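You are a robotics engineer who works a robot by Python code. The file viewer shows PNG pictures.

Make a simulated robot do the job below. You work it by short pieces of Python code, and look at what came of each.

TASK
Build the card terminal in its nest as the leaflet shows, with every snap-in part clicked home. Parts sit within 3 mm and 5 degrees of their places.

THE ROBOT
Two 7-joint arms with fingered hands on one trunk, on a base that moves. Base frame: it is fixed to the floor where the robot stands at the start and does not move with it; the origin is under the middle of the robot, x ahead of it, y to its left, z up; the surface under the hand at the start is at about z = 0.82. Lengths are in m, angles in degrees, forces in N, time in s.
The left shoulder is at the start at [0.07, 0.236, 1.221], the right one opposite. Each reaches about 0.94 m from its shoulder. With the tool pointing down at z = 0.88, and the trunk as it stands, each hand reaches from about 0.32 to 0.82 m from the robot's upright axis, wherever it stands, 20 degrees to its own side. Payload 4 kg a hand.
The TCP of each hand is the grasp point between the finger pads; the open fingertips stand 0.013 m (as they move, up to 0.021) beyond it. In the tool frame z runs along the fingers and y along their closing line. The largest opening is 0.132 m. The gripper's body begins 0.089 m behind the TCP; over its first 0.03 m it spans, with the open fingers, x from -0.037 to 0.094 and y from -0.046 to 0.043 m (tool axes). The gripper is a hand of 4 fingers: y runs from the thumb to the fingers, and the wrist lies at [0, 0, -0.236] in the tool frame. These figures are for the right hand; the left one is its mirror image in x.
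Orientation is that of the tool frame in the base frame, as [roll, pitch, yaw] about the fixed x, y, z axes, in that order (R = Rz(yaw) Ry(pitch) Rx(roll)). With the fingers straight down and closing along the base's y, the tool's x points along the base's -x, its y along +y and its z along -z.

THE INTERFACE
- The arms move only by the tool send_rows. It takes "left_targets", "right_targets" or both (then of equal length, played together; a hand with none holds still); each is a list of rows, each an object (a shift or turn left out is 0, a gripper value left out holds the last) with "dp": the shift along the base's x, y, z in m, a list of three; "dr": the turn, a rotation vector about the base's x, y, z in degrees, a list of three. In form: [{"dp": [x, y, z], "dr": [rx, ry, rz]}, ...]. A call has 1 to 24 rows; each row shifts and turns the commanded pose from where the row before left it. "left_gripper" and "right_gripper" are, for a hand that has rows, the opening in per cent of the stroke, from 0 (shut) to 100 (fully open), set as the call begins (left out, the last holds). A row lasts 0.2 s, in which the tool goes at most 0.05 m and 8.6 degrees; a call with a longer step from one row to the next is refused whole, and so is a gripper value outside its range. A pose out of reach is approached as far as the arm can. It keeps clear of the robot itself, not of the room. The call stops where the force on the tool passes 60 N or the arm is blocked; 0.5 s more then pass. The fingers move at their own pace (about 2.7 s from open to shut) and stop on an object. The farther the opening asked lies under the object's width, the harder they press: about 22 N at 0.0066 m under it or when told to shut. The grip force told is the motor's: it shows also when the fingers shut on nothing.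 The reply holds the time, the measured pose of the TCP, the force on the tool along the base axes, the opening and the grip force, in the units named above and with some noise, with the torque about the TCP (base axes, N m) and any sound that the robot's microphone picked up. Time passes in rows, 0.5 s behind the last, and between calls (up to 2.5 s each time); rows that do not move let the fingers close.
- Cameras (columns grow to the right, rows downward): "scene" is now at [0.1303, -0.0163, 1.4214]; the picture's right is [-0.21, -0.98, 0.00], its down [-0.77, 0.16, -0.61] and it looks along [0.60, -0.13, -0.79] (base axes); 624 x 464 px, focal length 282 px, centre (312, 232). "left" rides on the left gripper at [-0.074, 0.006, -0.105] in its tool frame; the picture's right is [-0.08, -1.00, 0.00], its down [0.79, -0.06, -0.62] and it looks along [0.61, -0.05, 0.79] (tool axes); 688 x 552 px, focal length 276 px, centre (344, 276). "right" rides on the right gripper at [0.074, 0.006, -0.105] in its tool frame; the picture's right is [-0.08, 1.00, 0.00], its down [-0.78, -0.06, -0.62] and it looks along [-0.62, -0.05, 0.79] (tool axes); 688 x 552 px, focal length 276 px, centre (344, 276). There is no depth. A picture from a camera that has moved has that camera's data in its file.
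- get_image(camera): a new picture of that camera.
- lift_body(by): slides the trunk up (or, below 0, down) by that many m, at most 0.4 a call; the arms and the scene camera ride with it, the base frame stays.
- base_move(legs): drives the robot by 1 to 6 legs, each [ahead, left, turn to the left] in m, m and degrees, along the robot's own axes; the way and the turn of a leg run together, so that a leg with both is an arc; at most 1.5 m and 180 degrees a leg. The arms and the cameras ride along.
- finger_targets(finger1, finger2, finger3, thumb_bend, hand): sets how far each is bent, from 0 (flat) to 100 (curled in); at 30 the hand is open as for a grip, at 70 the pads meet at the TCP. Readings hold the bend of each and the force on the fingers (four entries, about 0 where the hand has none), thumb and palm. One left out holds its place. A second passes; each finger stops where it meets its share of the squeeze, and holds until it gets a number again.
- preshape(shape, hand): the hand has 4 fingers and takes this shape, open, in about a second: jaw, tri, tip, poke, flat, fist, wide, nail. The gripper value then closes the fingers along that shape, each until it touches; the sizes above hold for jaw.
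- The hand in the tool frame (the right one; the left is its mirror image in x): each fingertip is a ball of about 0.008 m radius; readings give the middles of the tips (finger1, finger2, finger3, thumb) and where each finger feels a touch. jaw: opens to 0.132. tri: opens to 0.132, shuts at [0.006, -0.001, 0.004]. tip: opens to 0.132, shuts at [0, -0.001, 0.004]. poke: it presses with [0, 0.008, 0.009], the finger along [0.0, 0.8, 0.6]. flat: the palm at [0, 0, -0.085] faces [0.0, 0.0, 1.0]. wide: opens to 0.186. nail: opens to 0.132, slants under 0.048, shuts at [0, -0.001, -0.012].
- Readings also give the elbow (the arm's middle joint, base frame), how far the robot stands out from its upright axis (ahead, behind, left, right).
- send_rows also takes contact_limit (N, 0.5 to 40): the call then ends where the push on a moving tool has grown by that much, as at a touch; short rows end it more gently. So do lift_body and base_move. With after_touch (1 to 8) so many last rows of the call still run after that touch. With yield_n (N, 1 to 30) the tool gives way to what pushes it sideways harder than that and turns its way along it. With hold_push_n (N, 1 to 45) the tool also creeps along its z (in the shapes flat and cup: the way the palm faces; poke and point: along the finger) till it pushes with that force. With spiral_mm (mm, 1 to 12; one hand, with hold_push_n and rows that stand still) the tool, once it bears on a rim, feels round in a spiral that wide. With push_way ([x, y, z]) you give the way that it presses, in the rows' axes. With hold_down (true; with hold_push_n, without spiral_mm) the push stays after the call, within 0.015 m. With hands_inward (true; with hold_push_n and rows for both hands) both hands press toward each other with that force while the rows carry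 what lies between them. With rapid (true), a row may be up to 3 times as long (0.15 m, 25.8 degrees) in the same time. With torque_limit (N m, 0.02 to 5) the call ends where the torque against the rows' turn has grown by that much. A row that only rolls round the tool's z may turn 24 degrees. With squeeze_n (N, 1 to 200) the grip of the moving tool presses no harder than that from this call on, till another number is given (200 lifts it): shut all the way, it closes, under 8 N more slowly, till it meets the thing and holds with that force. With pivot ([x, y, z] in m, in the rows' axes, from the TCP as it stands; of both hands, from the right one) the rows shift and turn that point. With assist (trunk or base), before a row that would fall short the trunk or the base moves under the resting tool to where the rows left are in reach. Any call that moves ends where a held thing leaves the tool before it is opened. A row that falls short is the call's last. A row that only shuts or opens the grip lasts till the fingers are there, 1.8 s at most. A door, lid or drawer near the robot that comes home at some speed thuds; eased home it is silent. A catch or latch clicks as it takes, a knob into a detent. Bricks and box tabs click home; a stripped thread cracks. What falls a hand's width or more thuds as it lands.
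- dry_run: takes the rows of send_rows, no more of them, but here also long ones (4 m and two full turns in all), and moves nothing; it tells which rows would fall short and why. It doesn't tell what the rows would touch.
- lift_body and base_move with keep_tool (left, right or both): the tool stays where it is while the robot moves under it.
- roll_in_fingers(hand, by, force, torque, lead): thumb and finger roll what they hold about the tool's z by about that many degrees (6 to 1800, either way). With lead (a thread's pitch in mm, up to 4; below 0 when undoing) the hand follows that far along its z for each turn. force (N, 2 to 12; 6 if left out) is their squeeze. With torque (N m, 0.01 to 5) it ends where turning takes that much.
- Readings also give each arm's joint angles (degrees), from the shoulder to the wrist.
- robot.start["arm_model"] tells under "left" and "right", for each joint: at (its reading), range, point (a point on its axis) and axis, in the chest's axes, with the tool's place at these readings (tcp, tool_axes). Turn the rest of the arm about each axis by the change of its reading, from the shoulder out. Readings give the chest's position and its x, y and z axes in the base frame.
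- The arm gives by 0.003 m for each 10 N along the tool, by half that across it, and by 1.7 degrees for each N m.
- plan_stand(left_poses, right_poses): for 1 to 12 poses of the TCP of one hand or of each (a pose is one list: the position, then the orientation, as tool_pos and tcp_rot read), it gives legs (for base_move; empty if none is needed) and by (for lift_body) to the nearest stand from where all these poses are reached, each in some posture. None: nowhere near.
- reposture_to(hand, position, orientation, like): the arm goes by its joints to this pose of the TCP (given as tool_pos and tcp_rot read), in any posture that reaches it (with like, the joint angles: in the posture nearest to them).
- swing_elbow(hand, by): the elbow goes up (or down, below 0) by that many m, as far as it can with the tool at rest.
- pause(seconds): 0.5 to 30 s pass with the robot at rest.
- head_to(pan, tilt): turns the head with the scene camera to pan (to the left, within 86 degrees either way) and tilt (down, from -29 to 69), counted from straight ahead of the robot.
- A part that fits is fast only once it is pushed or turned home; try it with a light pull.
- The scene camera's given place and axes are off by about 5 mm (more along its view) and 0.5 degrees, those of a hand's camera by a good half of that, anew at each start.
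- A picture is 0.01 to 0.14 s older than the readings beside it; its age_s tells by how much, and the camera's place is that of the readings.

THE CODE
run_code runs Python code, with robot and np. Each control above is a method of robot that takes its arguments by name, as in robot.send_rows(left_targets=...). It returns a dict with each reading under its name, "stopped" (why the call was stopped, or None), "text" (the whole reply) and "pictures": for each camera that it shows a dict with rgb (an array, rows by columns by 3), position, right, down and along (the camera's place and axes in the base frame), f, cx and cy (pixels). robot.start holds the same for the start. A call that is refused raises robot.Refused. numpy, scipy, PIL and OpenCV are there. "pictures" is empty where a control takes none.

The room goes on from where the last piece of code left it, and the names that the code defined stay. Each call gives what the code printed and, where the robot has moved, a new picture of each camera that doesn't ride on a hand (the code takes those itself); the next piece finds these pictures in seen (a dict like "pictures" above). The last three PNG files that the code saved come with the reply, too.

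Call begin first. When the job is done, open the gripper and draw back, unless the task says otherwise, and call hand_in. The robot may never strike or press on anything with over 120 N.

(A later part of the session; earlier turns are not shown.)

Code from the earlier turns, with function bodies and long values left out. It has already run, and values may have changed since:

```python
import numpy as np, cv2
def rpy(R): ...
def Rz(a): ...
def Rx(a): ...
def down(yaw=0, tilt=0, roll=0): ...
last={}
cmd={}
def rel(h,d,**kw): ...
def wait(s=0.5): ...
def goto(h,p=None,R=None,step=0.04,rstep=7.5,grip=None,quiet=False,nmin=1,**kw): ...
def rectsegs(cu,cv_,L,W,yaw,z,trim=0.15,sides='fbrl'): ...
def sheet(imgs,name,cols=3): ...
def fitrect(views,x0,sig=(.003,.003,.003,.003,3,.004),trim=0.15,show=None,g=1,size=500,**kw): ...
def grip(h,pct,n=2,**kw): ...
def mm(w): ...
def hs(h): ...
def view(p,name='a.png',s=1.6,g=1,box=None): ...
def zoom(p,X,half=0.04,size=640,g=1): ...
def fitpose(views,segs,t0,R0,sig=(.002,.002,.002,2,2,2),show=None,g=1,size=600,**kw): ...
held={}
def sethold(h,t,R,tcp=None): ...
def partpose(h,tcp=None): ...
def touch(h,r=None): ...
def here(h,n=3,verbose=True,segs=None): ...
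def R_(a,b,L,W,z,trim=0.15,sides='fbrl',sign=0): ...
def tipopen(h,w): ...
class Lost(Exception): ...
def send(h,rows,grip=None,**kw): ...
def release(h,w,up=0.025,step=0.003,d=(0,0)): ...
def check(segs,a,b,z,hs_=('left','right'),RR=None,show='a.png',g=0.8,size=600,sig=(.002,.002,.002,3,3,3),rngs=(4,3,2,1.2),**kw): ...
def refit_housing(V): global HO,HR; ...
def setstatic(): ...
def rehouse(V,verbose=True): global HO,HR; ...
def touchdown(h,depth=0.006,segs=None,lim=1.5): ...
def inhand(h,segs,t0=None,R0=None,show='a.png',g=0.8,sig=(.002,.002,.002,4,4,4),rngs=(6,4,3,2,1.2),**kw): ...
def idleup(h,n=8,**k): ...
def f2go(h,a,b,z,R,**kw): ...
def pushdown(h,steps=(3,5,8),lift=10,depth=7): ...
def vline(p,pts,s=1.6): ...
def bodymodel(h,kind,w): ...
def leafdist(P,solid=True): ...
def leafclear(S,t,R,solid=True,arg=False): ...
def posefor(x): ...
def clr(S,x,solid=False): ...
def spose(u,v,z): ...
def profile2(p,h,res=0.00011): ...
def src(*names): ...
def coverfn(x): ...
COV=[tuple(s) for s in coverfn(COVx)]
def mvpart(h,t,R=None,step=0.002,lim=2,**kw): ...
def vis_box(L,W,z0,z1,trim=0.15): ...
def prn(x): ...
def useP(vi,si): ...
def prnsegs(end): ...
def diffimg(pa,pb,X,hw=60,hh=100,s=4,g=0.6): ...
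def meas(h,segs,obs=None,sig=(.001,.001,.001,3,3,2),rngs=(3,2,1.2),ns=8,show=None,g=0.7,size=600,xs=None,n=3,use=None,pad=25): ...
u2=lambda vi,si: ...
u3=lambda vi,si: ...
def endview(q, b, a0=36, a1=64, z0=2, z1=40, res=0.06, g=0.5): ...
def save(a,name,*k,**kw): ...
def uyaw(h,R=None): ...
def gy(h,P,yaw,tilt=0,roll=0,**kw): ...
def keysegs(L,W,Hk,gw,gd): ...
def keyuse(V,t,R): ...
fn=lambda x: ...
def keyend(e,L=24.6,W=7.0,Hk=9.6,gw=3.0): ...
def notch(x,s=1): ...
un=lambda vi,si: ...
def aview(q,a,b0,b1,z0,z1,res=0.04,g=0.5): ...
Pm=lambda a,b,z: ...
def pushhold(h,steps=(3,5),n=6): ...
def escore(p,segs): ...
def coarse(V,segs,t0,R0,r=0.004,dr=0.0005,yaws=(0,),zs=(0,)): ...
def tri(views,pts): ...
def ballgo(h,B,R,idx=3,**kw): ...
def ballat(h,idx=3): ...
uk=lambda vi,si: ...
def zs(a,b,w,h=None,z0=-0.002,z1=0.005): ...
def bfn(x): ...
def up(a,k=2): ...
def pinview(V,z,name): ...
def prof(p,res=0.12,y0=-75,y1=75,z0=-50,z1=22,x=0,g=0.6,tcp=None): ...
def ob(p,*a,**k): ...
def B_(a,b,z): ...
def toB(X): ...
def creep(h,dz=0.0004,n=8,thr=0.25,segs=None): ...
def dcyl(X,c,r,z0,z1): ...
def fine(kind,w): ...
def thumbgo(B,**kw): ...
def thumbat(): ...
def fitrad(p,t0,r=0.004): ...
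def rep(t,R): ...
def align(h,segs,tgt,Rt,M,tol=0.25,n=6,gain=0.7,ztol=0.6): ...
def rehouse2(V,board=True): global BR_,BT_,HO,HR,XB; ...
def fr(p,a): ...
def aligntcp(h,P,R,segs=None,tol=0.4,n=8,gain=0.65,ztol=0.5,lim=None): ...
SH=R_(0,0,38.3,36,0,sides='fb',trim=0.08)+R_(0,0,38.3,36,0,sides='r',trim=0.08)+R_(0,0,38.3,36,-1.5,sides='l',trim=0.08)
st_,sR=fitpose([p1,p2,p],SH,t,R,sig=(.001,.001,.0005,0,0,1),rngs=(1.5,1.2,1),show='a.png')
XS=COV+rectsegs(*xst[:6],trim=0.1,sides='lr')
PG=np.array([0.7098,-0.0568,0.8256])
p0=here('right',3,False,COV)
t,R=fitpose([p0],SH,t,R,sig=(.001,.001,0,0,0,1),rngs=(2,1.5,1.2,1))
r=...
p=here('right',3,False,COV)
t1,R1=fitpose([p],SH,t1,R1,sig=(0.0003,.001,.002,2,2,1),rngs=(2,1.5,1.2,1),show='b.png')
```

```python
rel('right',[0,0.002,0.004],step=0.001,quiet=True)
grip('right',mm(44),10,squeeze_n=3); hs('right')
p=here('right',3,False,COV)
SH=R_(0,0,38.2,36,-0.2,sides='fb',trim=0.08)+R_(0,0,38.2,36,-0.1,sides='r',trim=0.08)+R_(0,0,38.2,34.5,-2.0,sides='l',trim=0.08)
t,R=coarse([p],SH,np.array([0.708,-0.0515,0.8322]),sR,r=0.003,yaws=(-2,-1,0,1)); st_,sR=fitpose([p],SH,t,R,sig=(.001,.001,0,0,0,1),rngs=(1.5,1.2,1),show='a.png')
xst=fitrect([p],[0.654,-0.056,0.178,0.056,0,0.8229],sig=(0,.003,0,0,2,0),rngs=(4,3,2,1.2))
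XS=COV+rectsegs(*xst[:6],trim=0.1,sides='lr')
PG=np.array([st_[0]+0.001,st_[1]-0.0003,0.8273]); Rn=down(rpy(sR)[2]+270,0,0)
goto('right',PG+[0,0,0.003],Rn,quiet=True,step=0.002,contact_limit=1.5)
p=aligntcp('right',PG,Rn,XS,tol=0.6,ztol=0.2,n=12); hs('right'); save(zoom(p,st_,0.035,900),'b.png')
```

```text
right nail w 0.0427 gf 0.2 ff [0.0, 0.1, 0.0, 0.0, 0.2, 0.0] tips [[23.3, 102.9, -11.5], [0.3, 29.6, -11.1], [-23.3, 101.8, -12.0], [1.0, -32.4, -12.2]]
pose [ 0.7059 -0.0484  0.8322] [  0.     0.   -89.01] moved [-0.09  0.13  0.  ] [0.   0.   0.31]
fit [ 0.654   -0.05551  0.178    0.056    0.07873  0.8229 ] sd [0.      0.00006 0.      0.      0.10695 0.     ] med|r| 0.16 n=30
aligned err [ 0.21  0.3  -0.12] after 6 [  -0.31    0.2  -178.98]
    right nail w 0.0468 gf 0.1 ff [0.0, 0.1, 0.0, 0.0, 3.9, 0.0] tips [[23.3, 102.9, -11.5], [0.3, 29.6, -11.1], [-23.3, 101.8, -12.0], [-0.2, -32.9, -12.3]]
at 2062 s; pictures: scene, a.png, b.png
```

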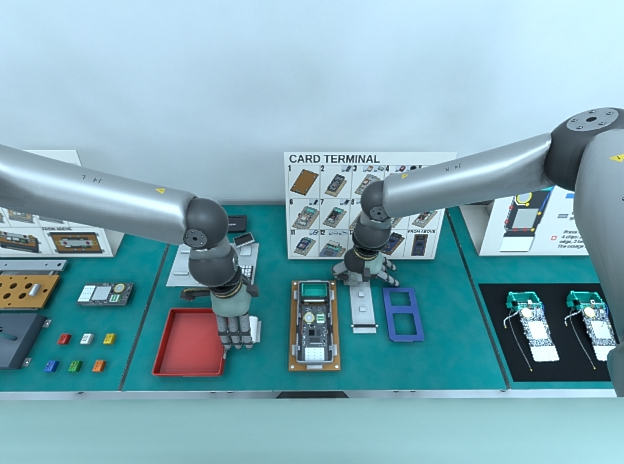

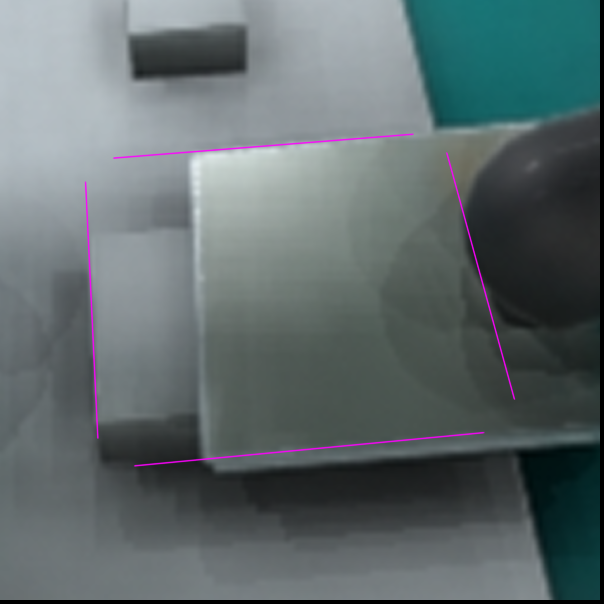

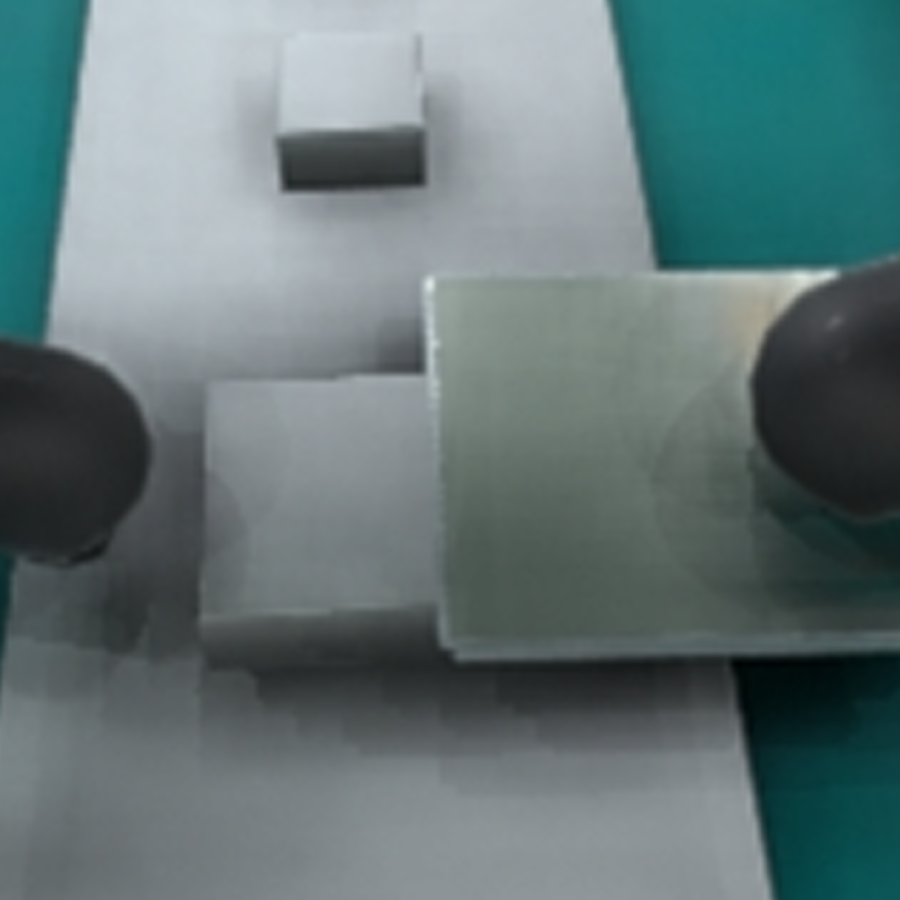

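```python
wait(0.5); hs('right'); touch('right'); p=here('right',4,False,XS); view(p,'a.png',1.8,0.7); save(zoom(p,st_+[0,0.022,0],0.035,1000,0.7),'b.png')
t,R=coarse([p],SH,np.array([0.706,-0.030,0.8322]),sR,r=0.003,yaws=(-6,-4,-2,0,2)); t,R=fitpose([p],SH,t,R,sig=(.001,.001,.001,3,3,2),rngs=(2,1.5,1.2,1),show='c.png'); sethold('right',t,R); print(held['right'][0]*1e3)
```

```text
right nail w 0.0468 gf 0.1 ff [0.1, 0.0, 0.0, 0.1, 6.5, 0.1] tips [[23.3, 102.9, -11.5], [0.3, 29.6, -11.1], [-23.3, 101.8, -12.0], [0.4, -32.4, -11.4]]
    ['right_mean force: [0.12, -0.34, 0.09]', 'right_touch: [-, -, -, [0.0015, -0.0328, -0.0033]]']
pose [ 0.7066 -0.0305  0.8322] [ -0.33  -1.12 -91.5 ] moved [ 0.15  0.03 -0.02] [-1.11  0.38  1.51]
[ -0.1407 -17.7824  -4.8506]
at 2063 s; pictures: scene, a.png, b.png, c.png
```

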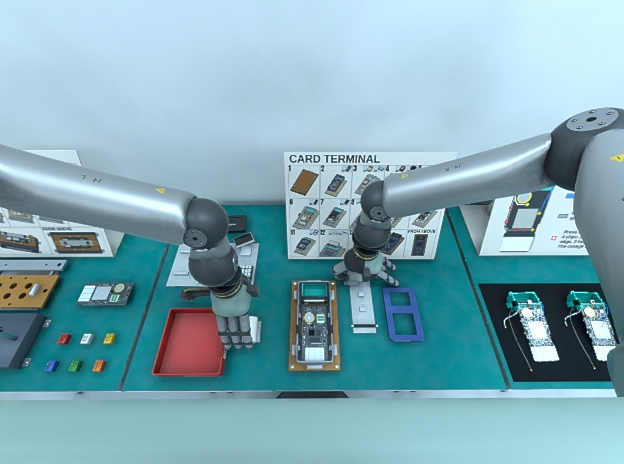

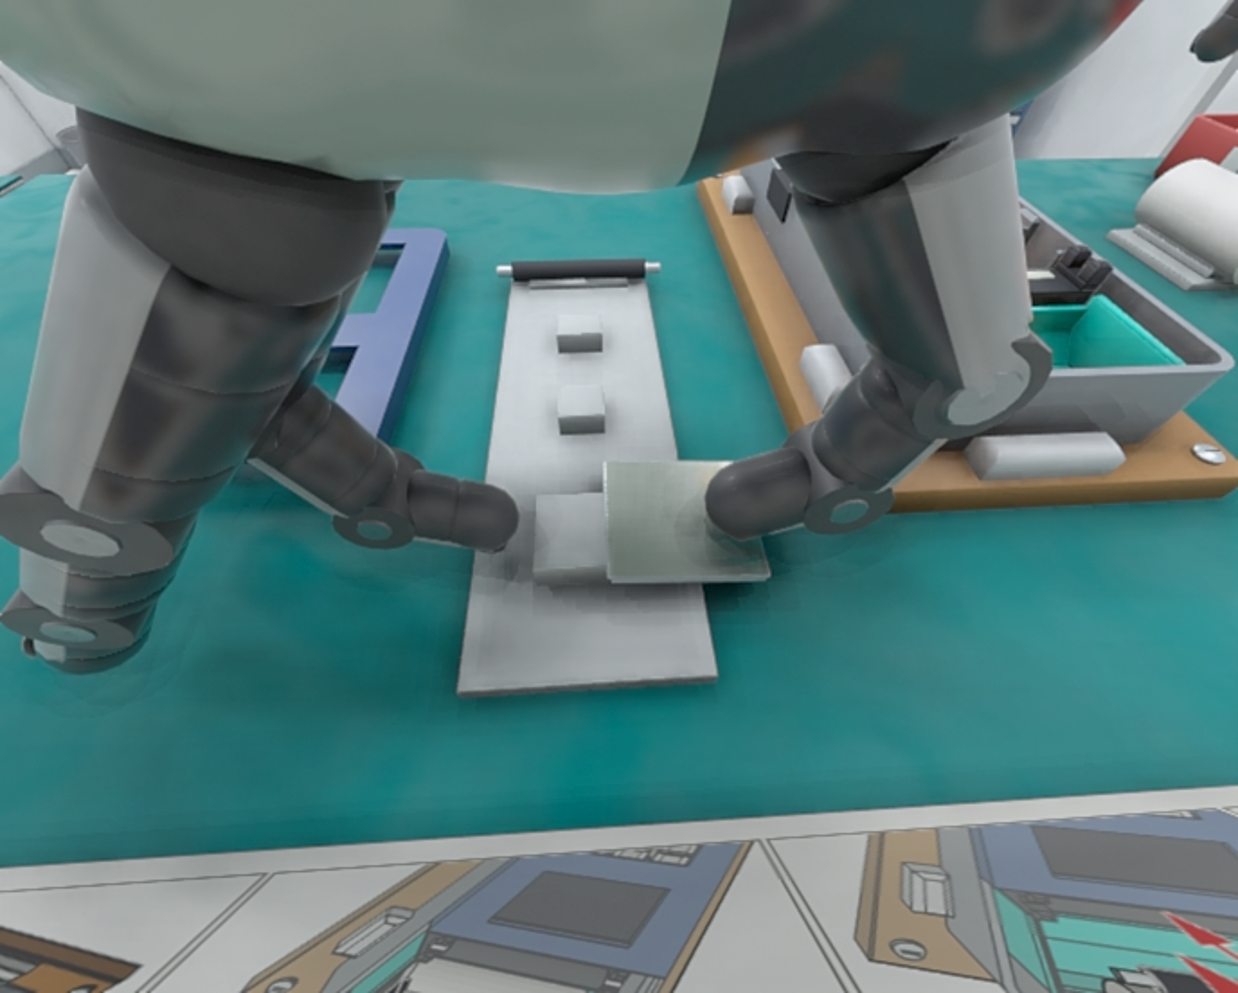

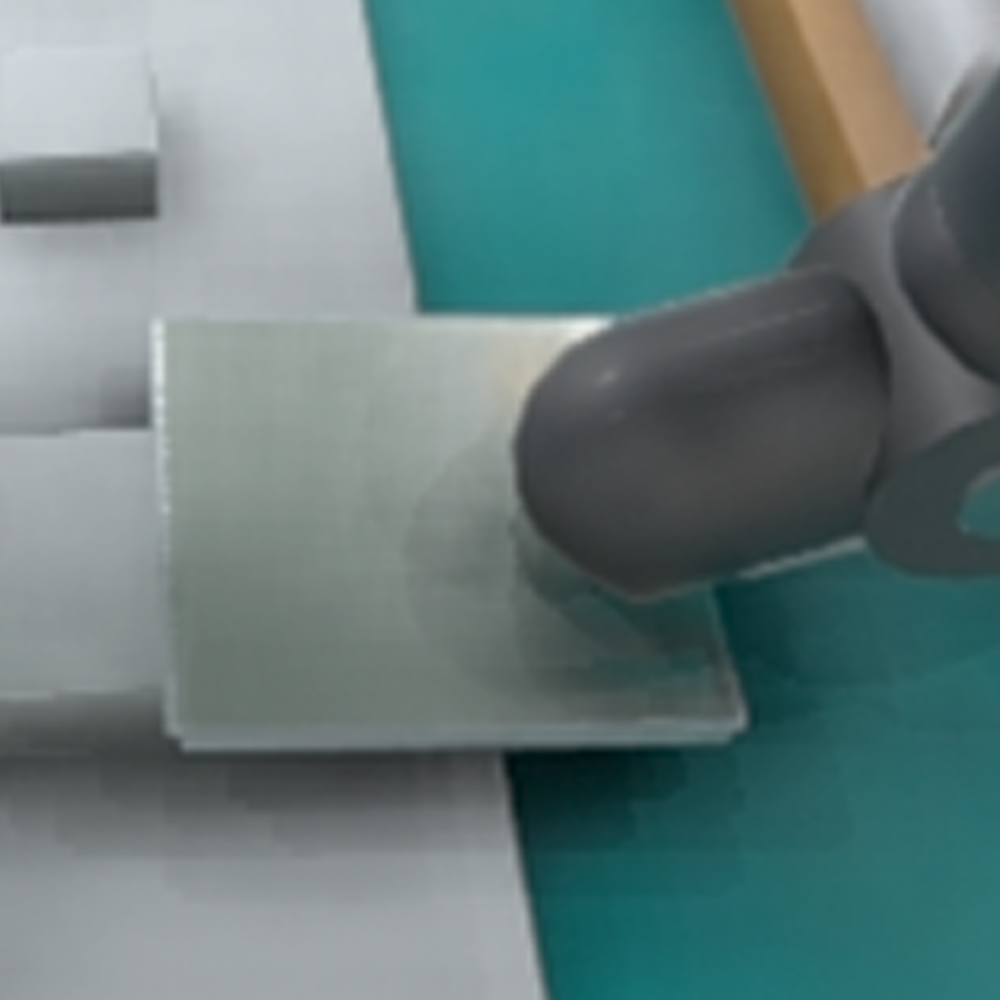

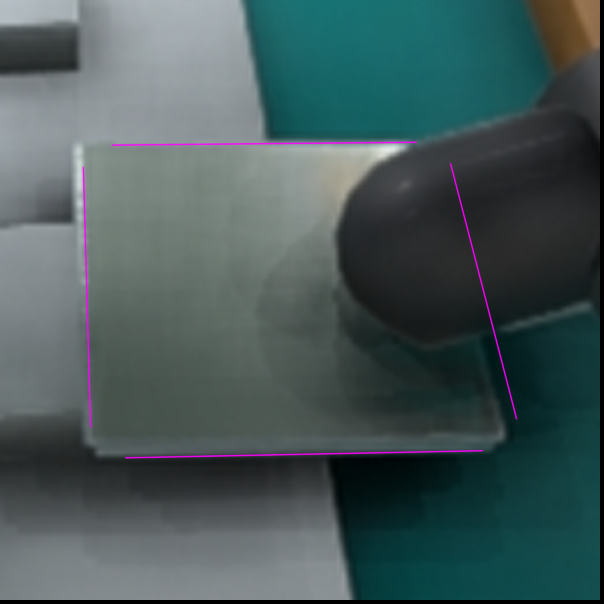

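```python
def safe(f,*a,**k):
    try: return f(*a,**k)
    except Lost as e: print('   (lost)'); return last
ims=[]
for k in range(3):
    safe(rel,'right',[0.0005,-0.0065,0.0001],step=0.001,quiet=True); p=here('right',3,False,COV); print(p['true'][0],last['right_finger forces']); touch('right'); ims.append(zoom(p,[0.707,-0.045,0.832],0.04,620,0.8))
sheet(ims,'a.png')
```

```text
[ 0.7073 -0.0548  0.8277] [0.0, 0.0, 0.0, 0.0, 2.9, 0.0]
    ['right_mean force: [-0.47, -0.2, 0.07]', 'right_touch: [-, -, -, [0.0007, -0.0325, -0.0032]]']
[ 0.7083 -0.0613  0.8276] [0.0, 0.1, 0.0, 0.0, 3.1, 0.0]
    ['right_mean force: [-0.22, 0.08, 0.58]', 'right_touch: [-, -, -, [0.0011, -0.0319, -0.0047]]']
[ 0.7088 -0.0666  0.8273] [0.0, 0.1, 0.1, 0.0, 10.9, 0.1]
    ['right_mean force: [0.01, 1.34, 1.75]', 'right_touch: [-, -, -, [0.0017, -0.0326, -0.0043]]']
at 2070 s; pictures: scene, a.png
```

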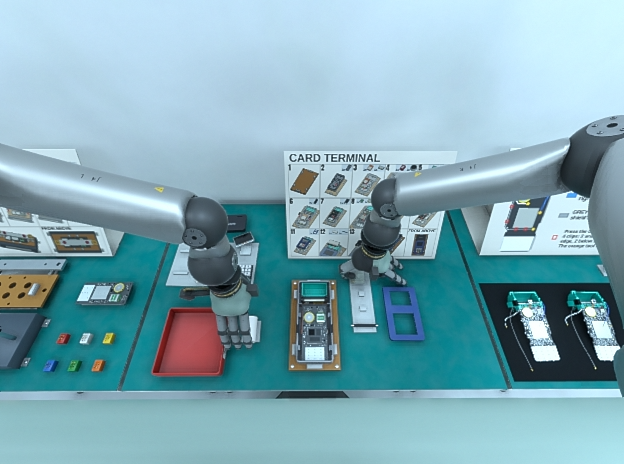

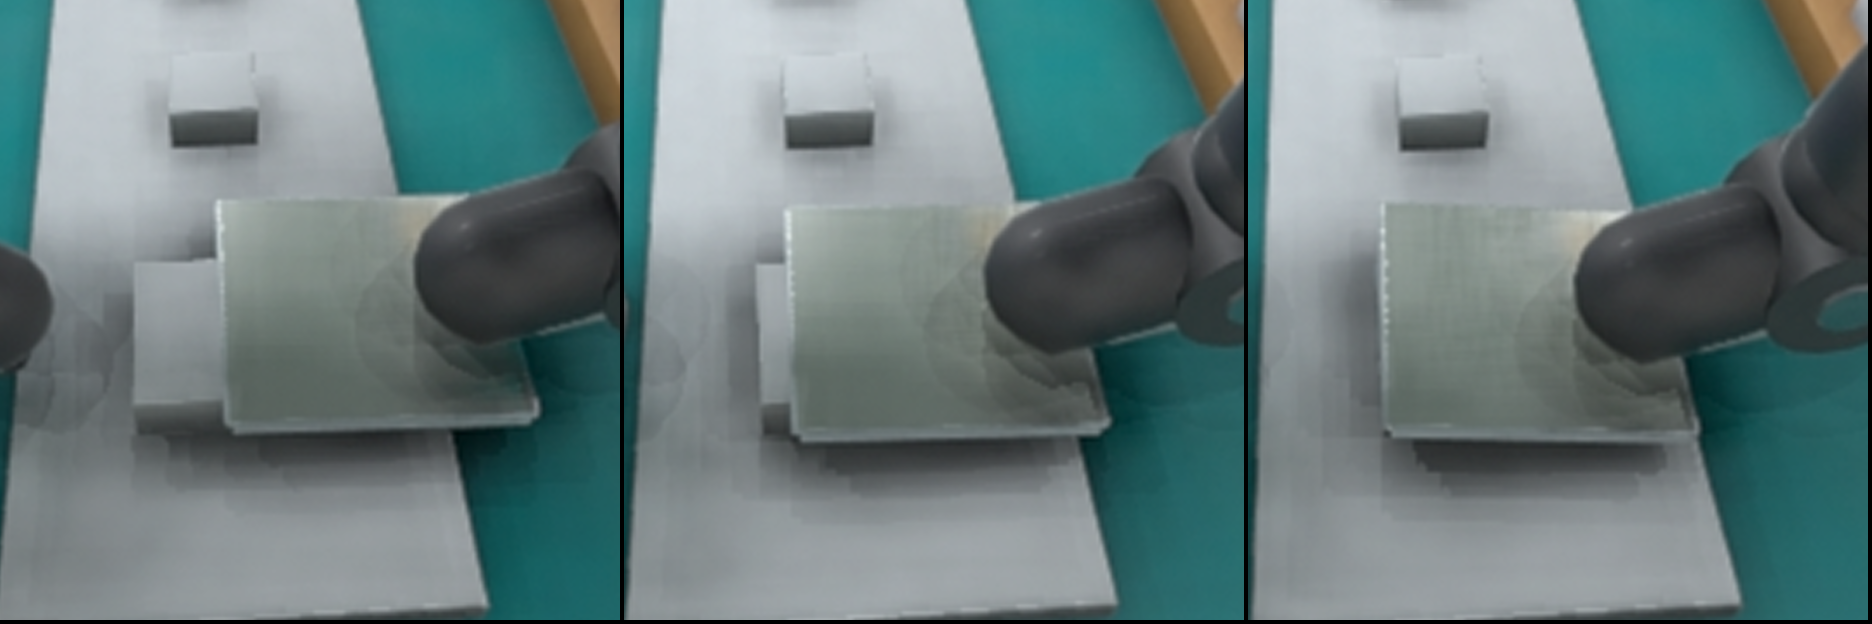

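```python
ims=[]
for k in range(6):
    safe(rel,'right',[0,0.0002,0.0005],quiet=True); p=here('right',2,False,COV); print(p['true'][0],last['right_finger forces']); touch('right'); ims.append(zoom(p,[0.707,-0.045,0.832],0.03,620,0.8))
    if last['right_finger forces'][4]<0.15: break
sheet(ims,'a.png')
```

```text
[ 0.7087 -0.0673  0.8279] [0.0, 0.0, 0.0, 0.0, 6.0, 0.0]
    ['right_mean force: [0.25, 0.87, 0.68]', 'right_touch: [-, -, -, [0.0012, -0.0319, -0.0033]]']
[ 0.7087 -0.0676  0.8277] [0.0, 0.0, 0.1, 0.0, 4.2, 0.0]
    ['right_mean force: [-0.07, -0.13, 0.72]', 'right_touch: [-, -, -, [0.0006, -0.0316, -0.0039]]']
[ 0.7086 -0.0663  0.8284] [0.0, 0.0, 0.0, 0.0, 2.9, 0.0]
    ['right_mean force: [0.14, -0.3, 0.25]', 'right_touch: [-, -, -, [0.0001, -0.0345, -0.0038]]']
[ 0.7086 -0.0661  0.8285] [0.0, 0.0, 0.0, 0.0, 5.0, 0.0]
    ['right_mean force: [0.21, 0.17, 0.66]', 'right_touch: [-, -, -, [0.0012, -0.033, -0.0029]]']
[ 0.7085 -0.0662  0.829 ] [0.0, 0.0, 0.1, 0.0, 1.8, 0.0]
    ['right_mean force: [-0.01, 0.04, 0.2]', 'right_touch: [-, -, -, [-0.0002, -0.0328, -0.0028]]']
[ 0.7085 -0.066   0.8303] [0.0, 0.0, 0.0, 0.0, 1.2, 0.0]
    ['right_mean force: [-0.02, -0.14, -0.21]', 'right_touch: [-, -, -, [-0.0004, -0.0339, -0.0042]]']
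at 2076 s; pictures: scene, a.png
```

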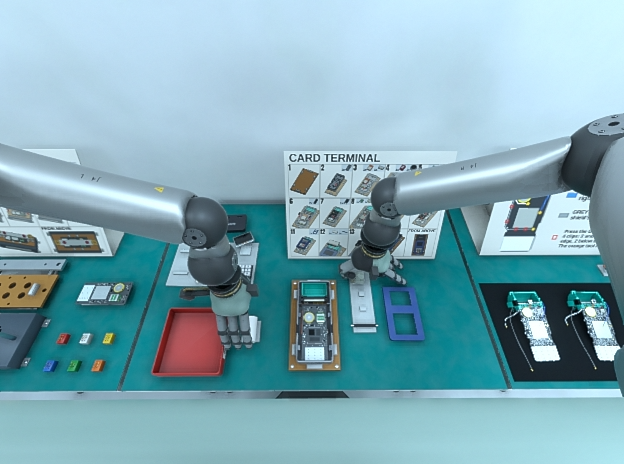

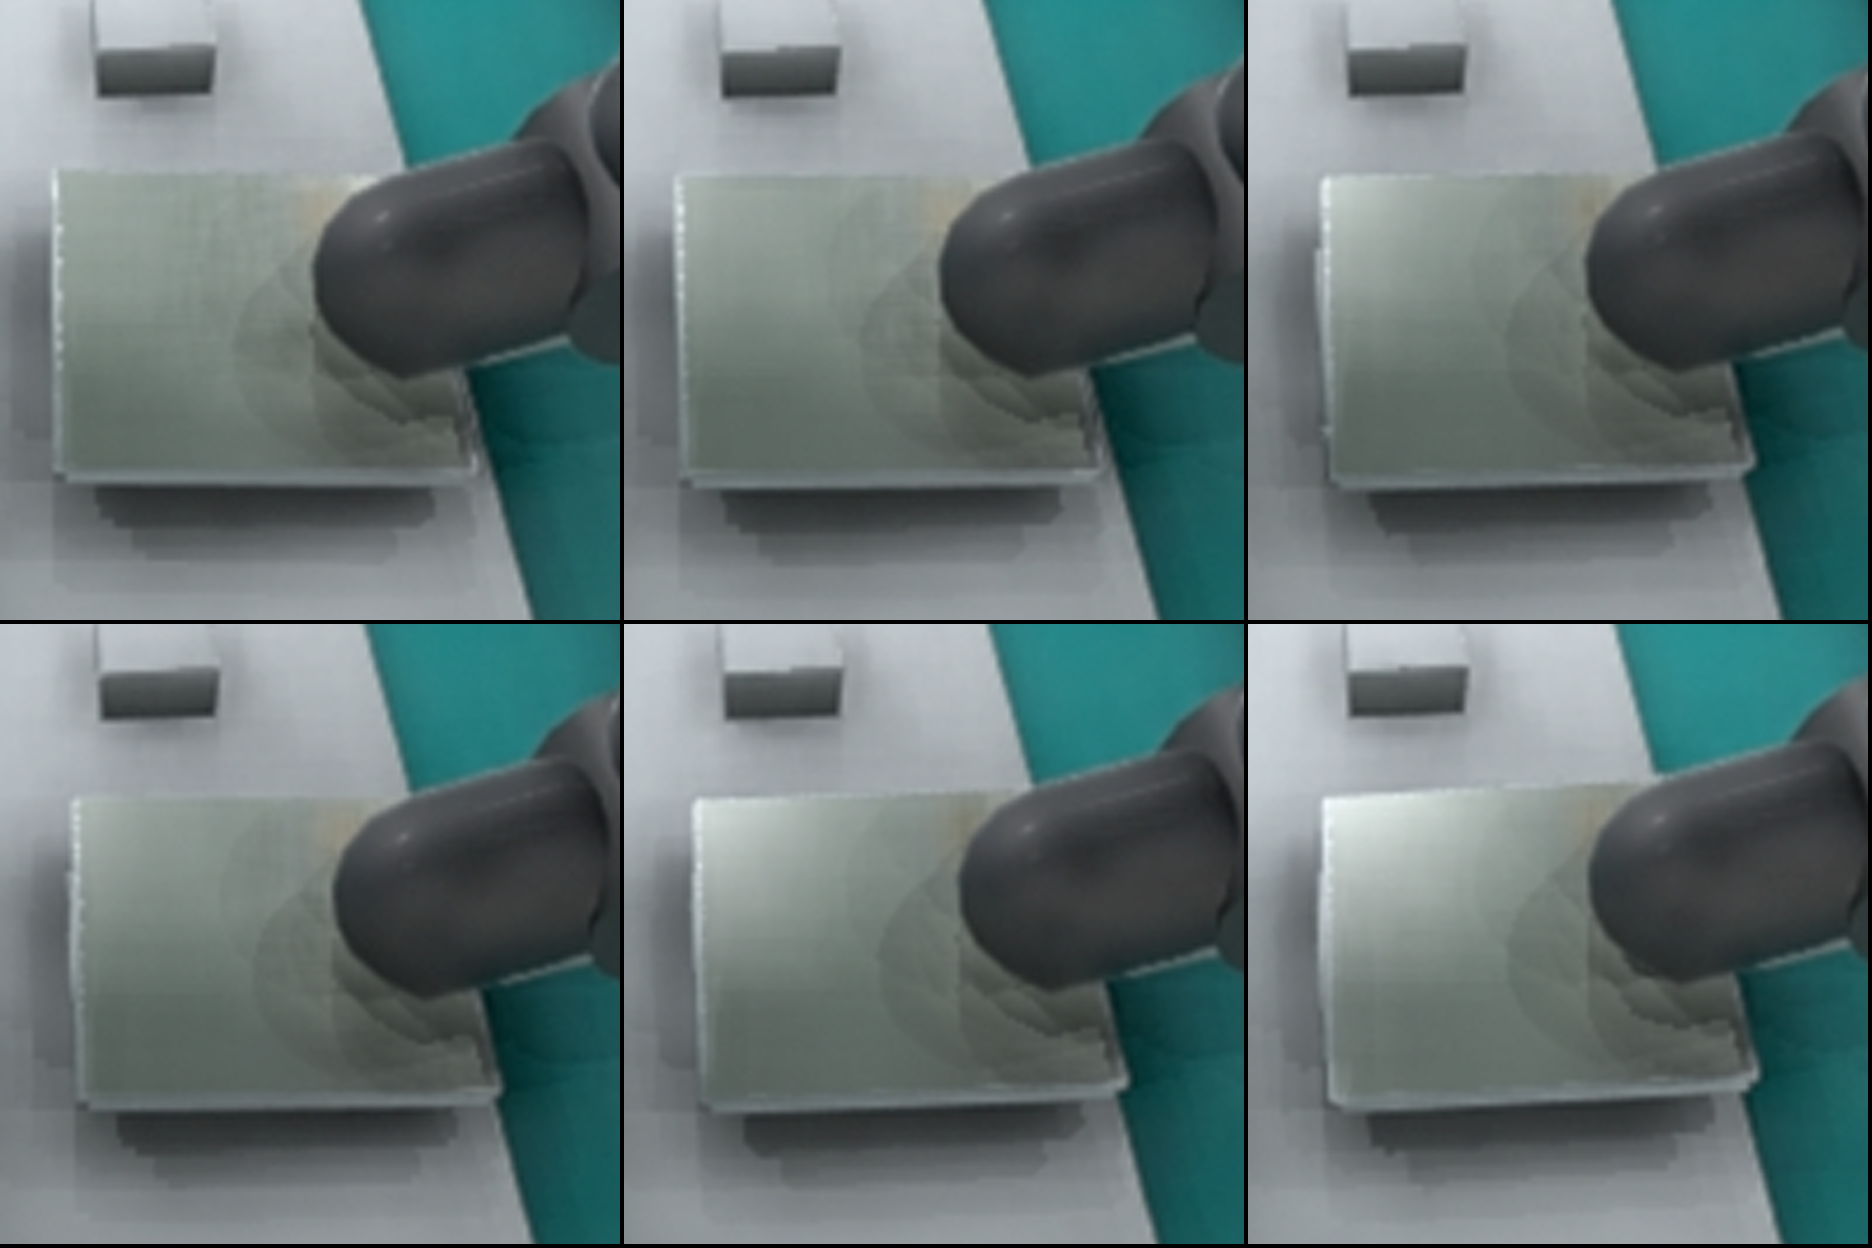

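```python
ims=[]; t,R=np.array([0.708,-0.048,0.8335]),Rx(3)@Rz(-92)
for k in range(6):
    safe(rel,'right',[0,0,0.0008],quiet=True); p=here('right',3,False,COV); print(p['true'][0],last['right_finger forces']); touch('right'); ims.append(zoom(p,[0.707,-0.045,0.832],0.03,620,0.8))
    if last['right_finger forces'][4]<0.12: break
sheet(ims,'a.png')
```

```text
[ 0.7084 -0.066   0.8303] [0.0, 0.0, 0.0, 0.0, 2.3, 0.0]
    ['right_mean force: [-0.04, -0.22, -0.2]', 'right_touch: [-, -, -, [-0.0003, -0.0349, -0.0028]]']
[ 0.7085 -0.0658  0.8315] [0.0, 0.0, 0.0, 0.0, 0.7, 0.0]
    ['right_mean force: [0.04, 0.54, 0.28]', 'right_touch: [-, -, -, [-0.0001, -0.0339, -0.0044]]']
[ 0.7085 -0.0659  0.8315] [0.1, 0.0, 0.1, 0.0, 0.5, 0.1]
    ['right_mean force: [-0.4, 0.35, 0.12]', 'right_touch: [-, -, -, [0.0004, -0.0328, -0.0036]]']
[ 0.7084 -0.0657  0.8327] [0.1, 0.0, 0.1, 0.0, 0.8, 0.0]
    ['right_mean force: [0.04, -0.2, 0.09]', 'right_touch: [-, -, -, [-0.0001, -0.0337, -0.0035]]']
[ 0.7084 -0.0656  0.8339] [0.1, 0.1, 0.0, 0.0, 0.4, 0.0]
    ['right_mean force: [-0.28, 0.06, -0.27]', 'right_touch: [-, -, -, [-0.0003, -0.0318, -0.0041]]']
[ 0.7083 -0.0659  0.8348] [0.0, 0.0, 0.0, 0.0, 0.5, 0.0]
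    ['right_mean force: [-0.08, 0.08, 0.05]', 'right_touch: [-, -, -, [-0.0004, -0.0317, -0.0032]]']
at 2082 s; pictures: scene, a.png
```

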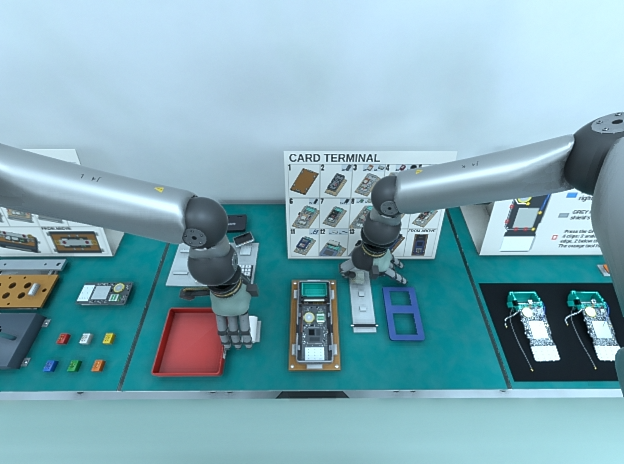

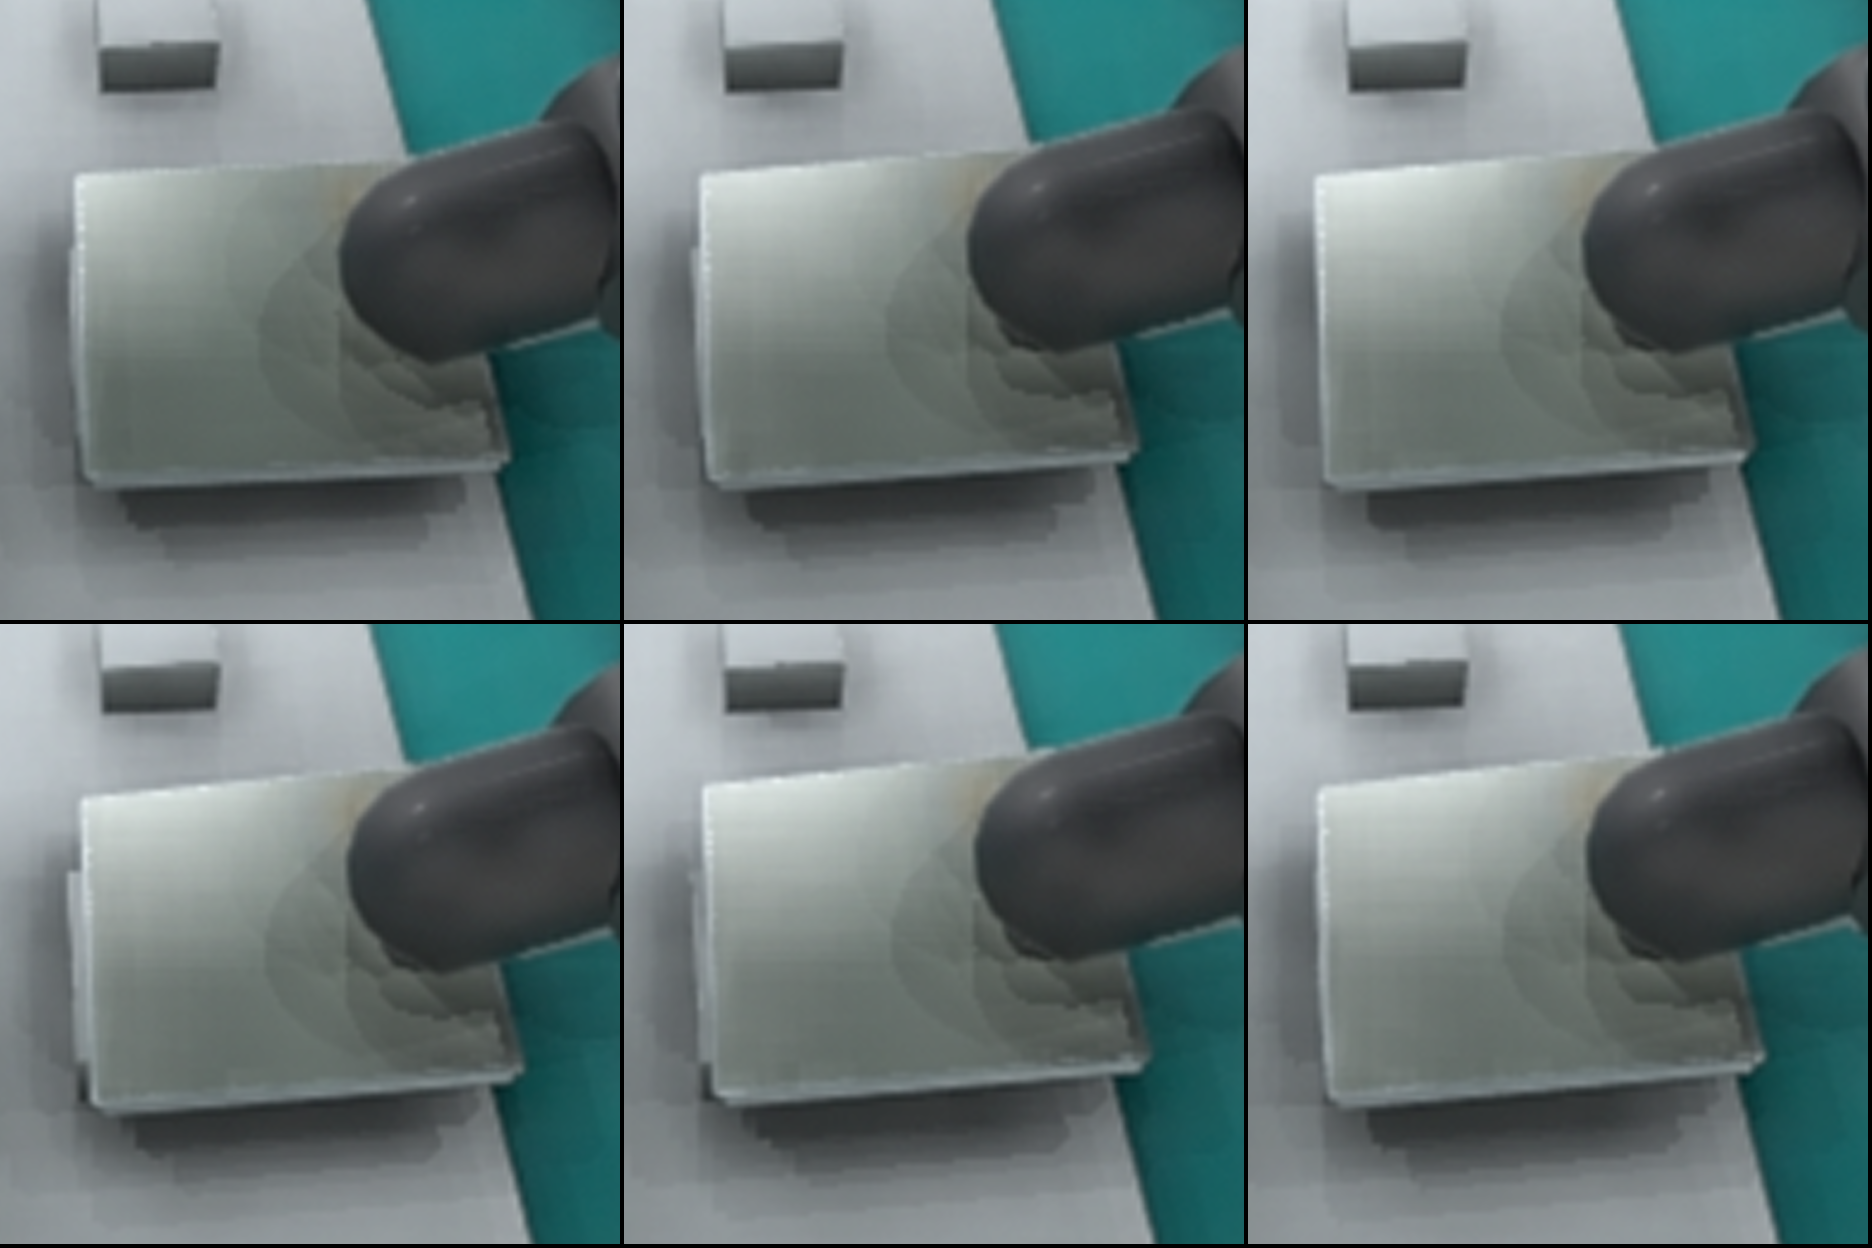

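```python
C0=np.array([0,-0.032,-0.004]); Rn=down(181,0,7)
def cat(): return cmd['right'][0]+cmd['right'][1]@C0
print(cat())
safe(goto,'right',np.array([0.7085,-0.0362,0.8345])-Rn@C0,Rn,step=0.001,rstep=1,quiet=True); p=here('right',3,False,COV); print(cat(),last['right_finger forces'])
ims=[zoom(p,[0.707,-0.045,0.832],0.03,620,0.8)]
for k in range(5):
    safe(rel,'right',[0,0,-0.0006],quiet=True); p=here('right',3,False,COV); print(cat(),last['right_finger forces']); touch('right'); ims.append(zoom(p,[0.707,-0.045,0.832],0.03,620,0.8))
    if last['right_finger forces'][4]<0.12 or last['right_finger forces'][4]>1.5: break
sheet(ims,'a.png')
```

```text
[ 0.7077 -0.0339  0.8389]
[ 0.7083 -0.036   0.8356] [0.1, 0.0, 0.1, 0.0, 0.5, 0.1]
[ 0.7082 -0.0356  0.8348] [0.0, 0.1, 0.0, 0.0, 0.5, 0.1]
    ['right_mean force: [0.08, 0.0, 0.01]', 'right_touch: [-, -, -, [0.0003, -0.0315, -0.004]]']
[ 0.7082 -0.0363  0.834 ] [0.1, 0.0, 0.1, 0.0, 0.6, 0.0]
    ['right_mean force: [0.44, 0.18, 0.22]', 'right_touch: [-, -, -, [0.0, -0.0323, -0.0035]]']
[ 0.7083 -0.0361  0.8333] [0.0, 0.0, 0.1, 0.0, 0.5, 0.0]
    ['right_mean force: [-0.14, -0.08, 0.12]', 'right_touch: [-, -, -, [0.0002, -0.0324, -0.0023]]']
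[ 0.7082 -0.0357  0.8325] [0.0, 0.0, 0.0, 0.0, 0.8, 0.0]
    ['right_mean force: [-0.12, 0.07, 0.16]', 'right_touch: [-, -, -, [-0.0001, -0.0333, -0.0046]]']
[ 0.7082 -0.0358  0.8325] [0.0, 0.0, 0.0, 0.0, 0.9, 0.0]
    ['right_mean force: [-0.12, 0.19, -0.04]', 'right_touch: [-, -, -, [0.0001, -0.0326, -0.005]]']
at 2090 s; pictures: scene, a.png
```

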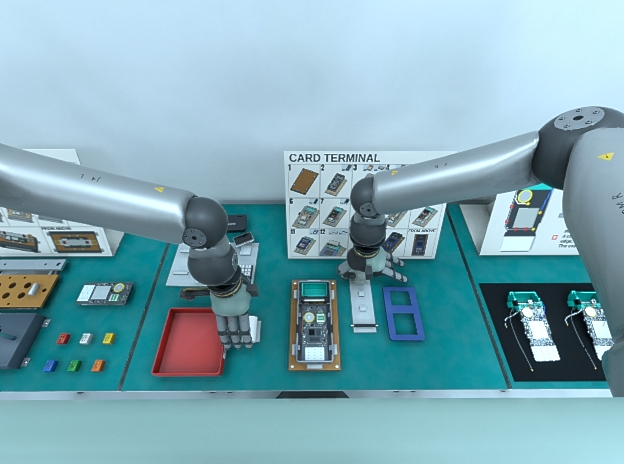

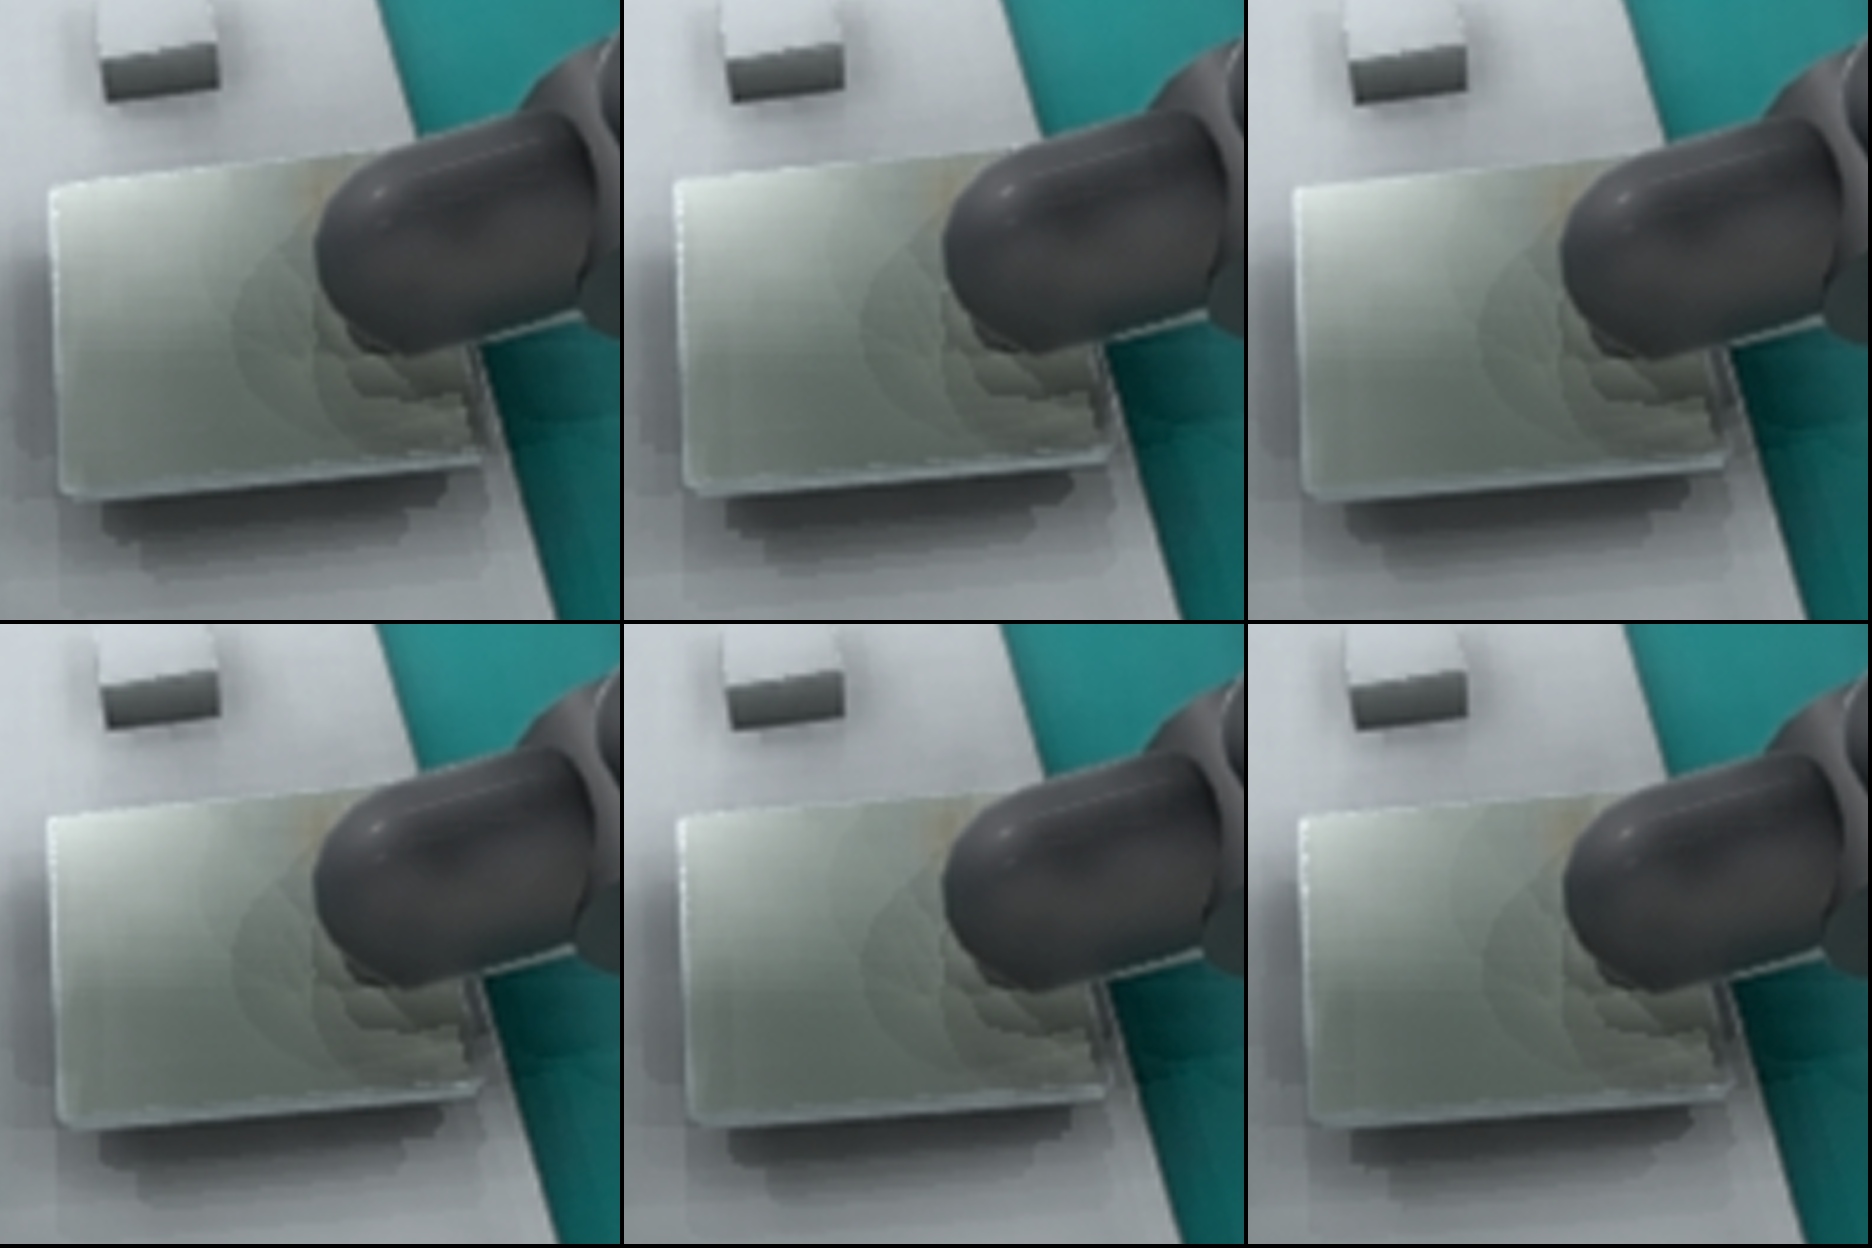

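```python
safe(rel,'right',[0,0.004,0.006],step=0.001,quiet=True)
safe(rel,'right',[0,0.012,0.0],step=0.002,quiet=True)
p0=here('right',3,False,COV); hs('right')
safe(grip,'right',mm(12),10,squeeze_n=2); hs('right'); touch('right')
p=here('right',3,False,COV); hs('right')
sheet([zoom(q,[0.707,-0.04,0.838],0.04,900,0.8) for q in (p0,p)],'a.png')
```

```text
right nail w 0.0469 gf 0.1 ff [0.0, 0.0, 0.1, 0.1, 0.6, 0.0] tips [[23.3, 102.9, -11.5], [0.3, 29.6, -11.1], [-23.3, 101.8, -12.0], [0.1, -33.0, -11.6]]
   >> stopped in row 3 (right hand): the held thing left the tool; the commanded pose is now the measured one
   (lost)
    right nail w 0.0156 gf 1.8 ff [0.0, 0.1, 0.0, 0.0, 1.5, 0.1] tips [[22.5, 96.9, -7.3], [0.0, 11.9, -12.4], [-23.5, 98.9, -9.3], [0.0, -22.0, -12.4]]
    ['right_mean force: [0.06, -0.28, -0.05]', 'right_touch: [-, -, -, [-0.0005, -0.022, -0.0043]]']
    right nail w 0.0147 gf 2.4 ff [0.1, 0.0, 0.0, 0.1, 1.7, 0.1] tips [[23.5, 94.6, -6.1], [0.0, 11.9, -12.4], [-23.5, 98.9, -9.3], [-0.3, -20.3, -12.0]]
at 2096 s; pictures: scene, a.png
```

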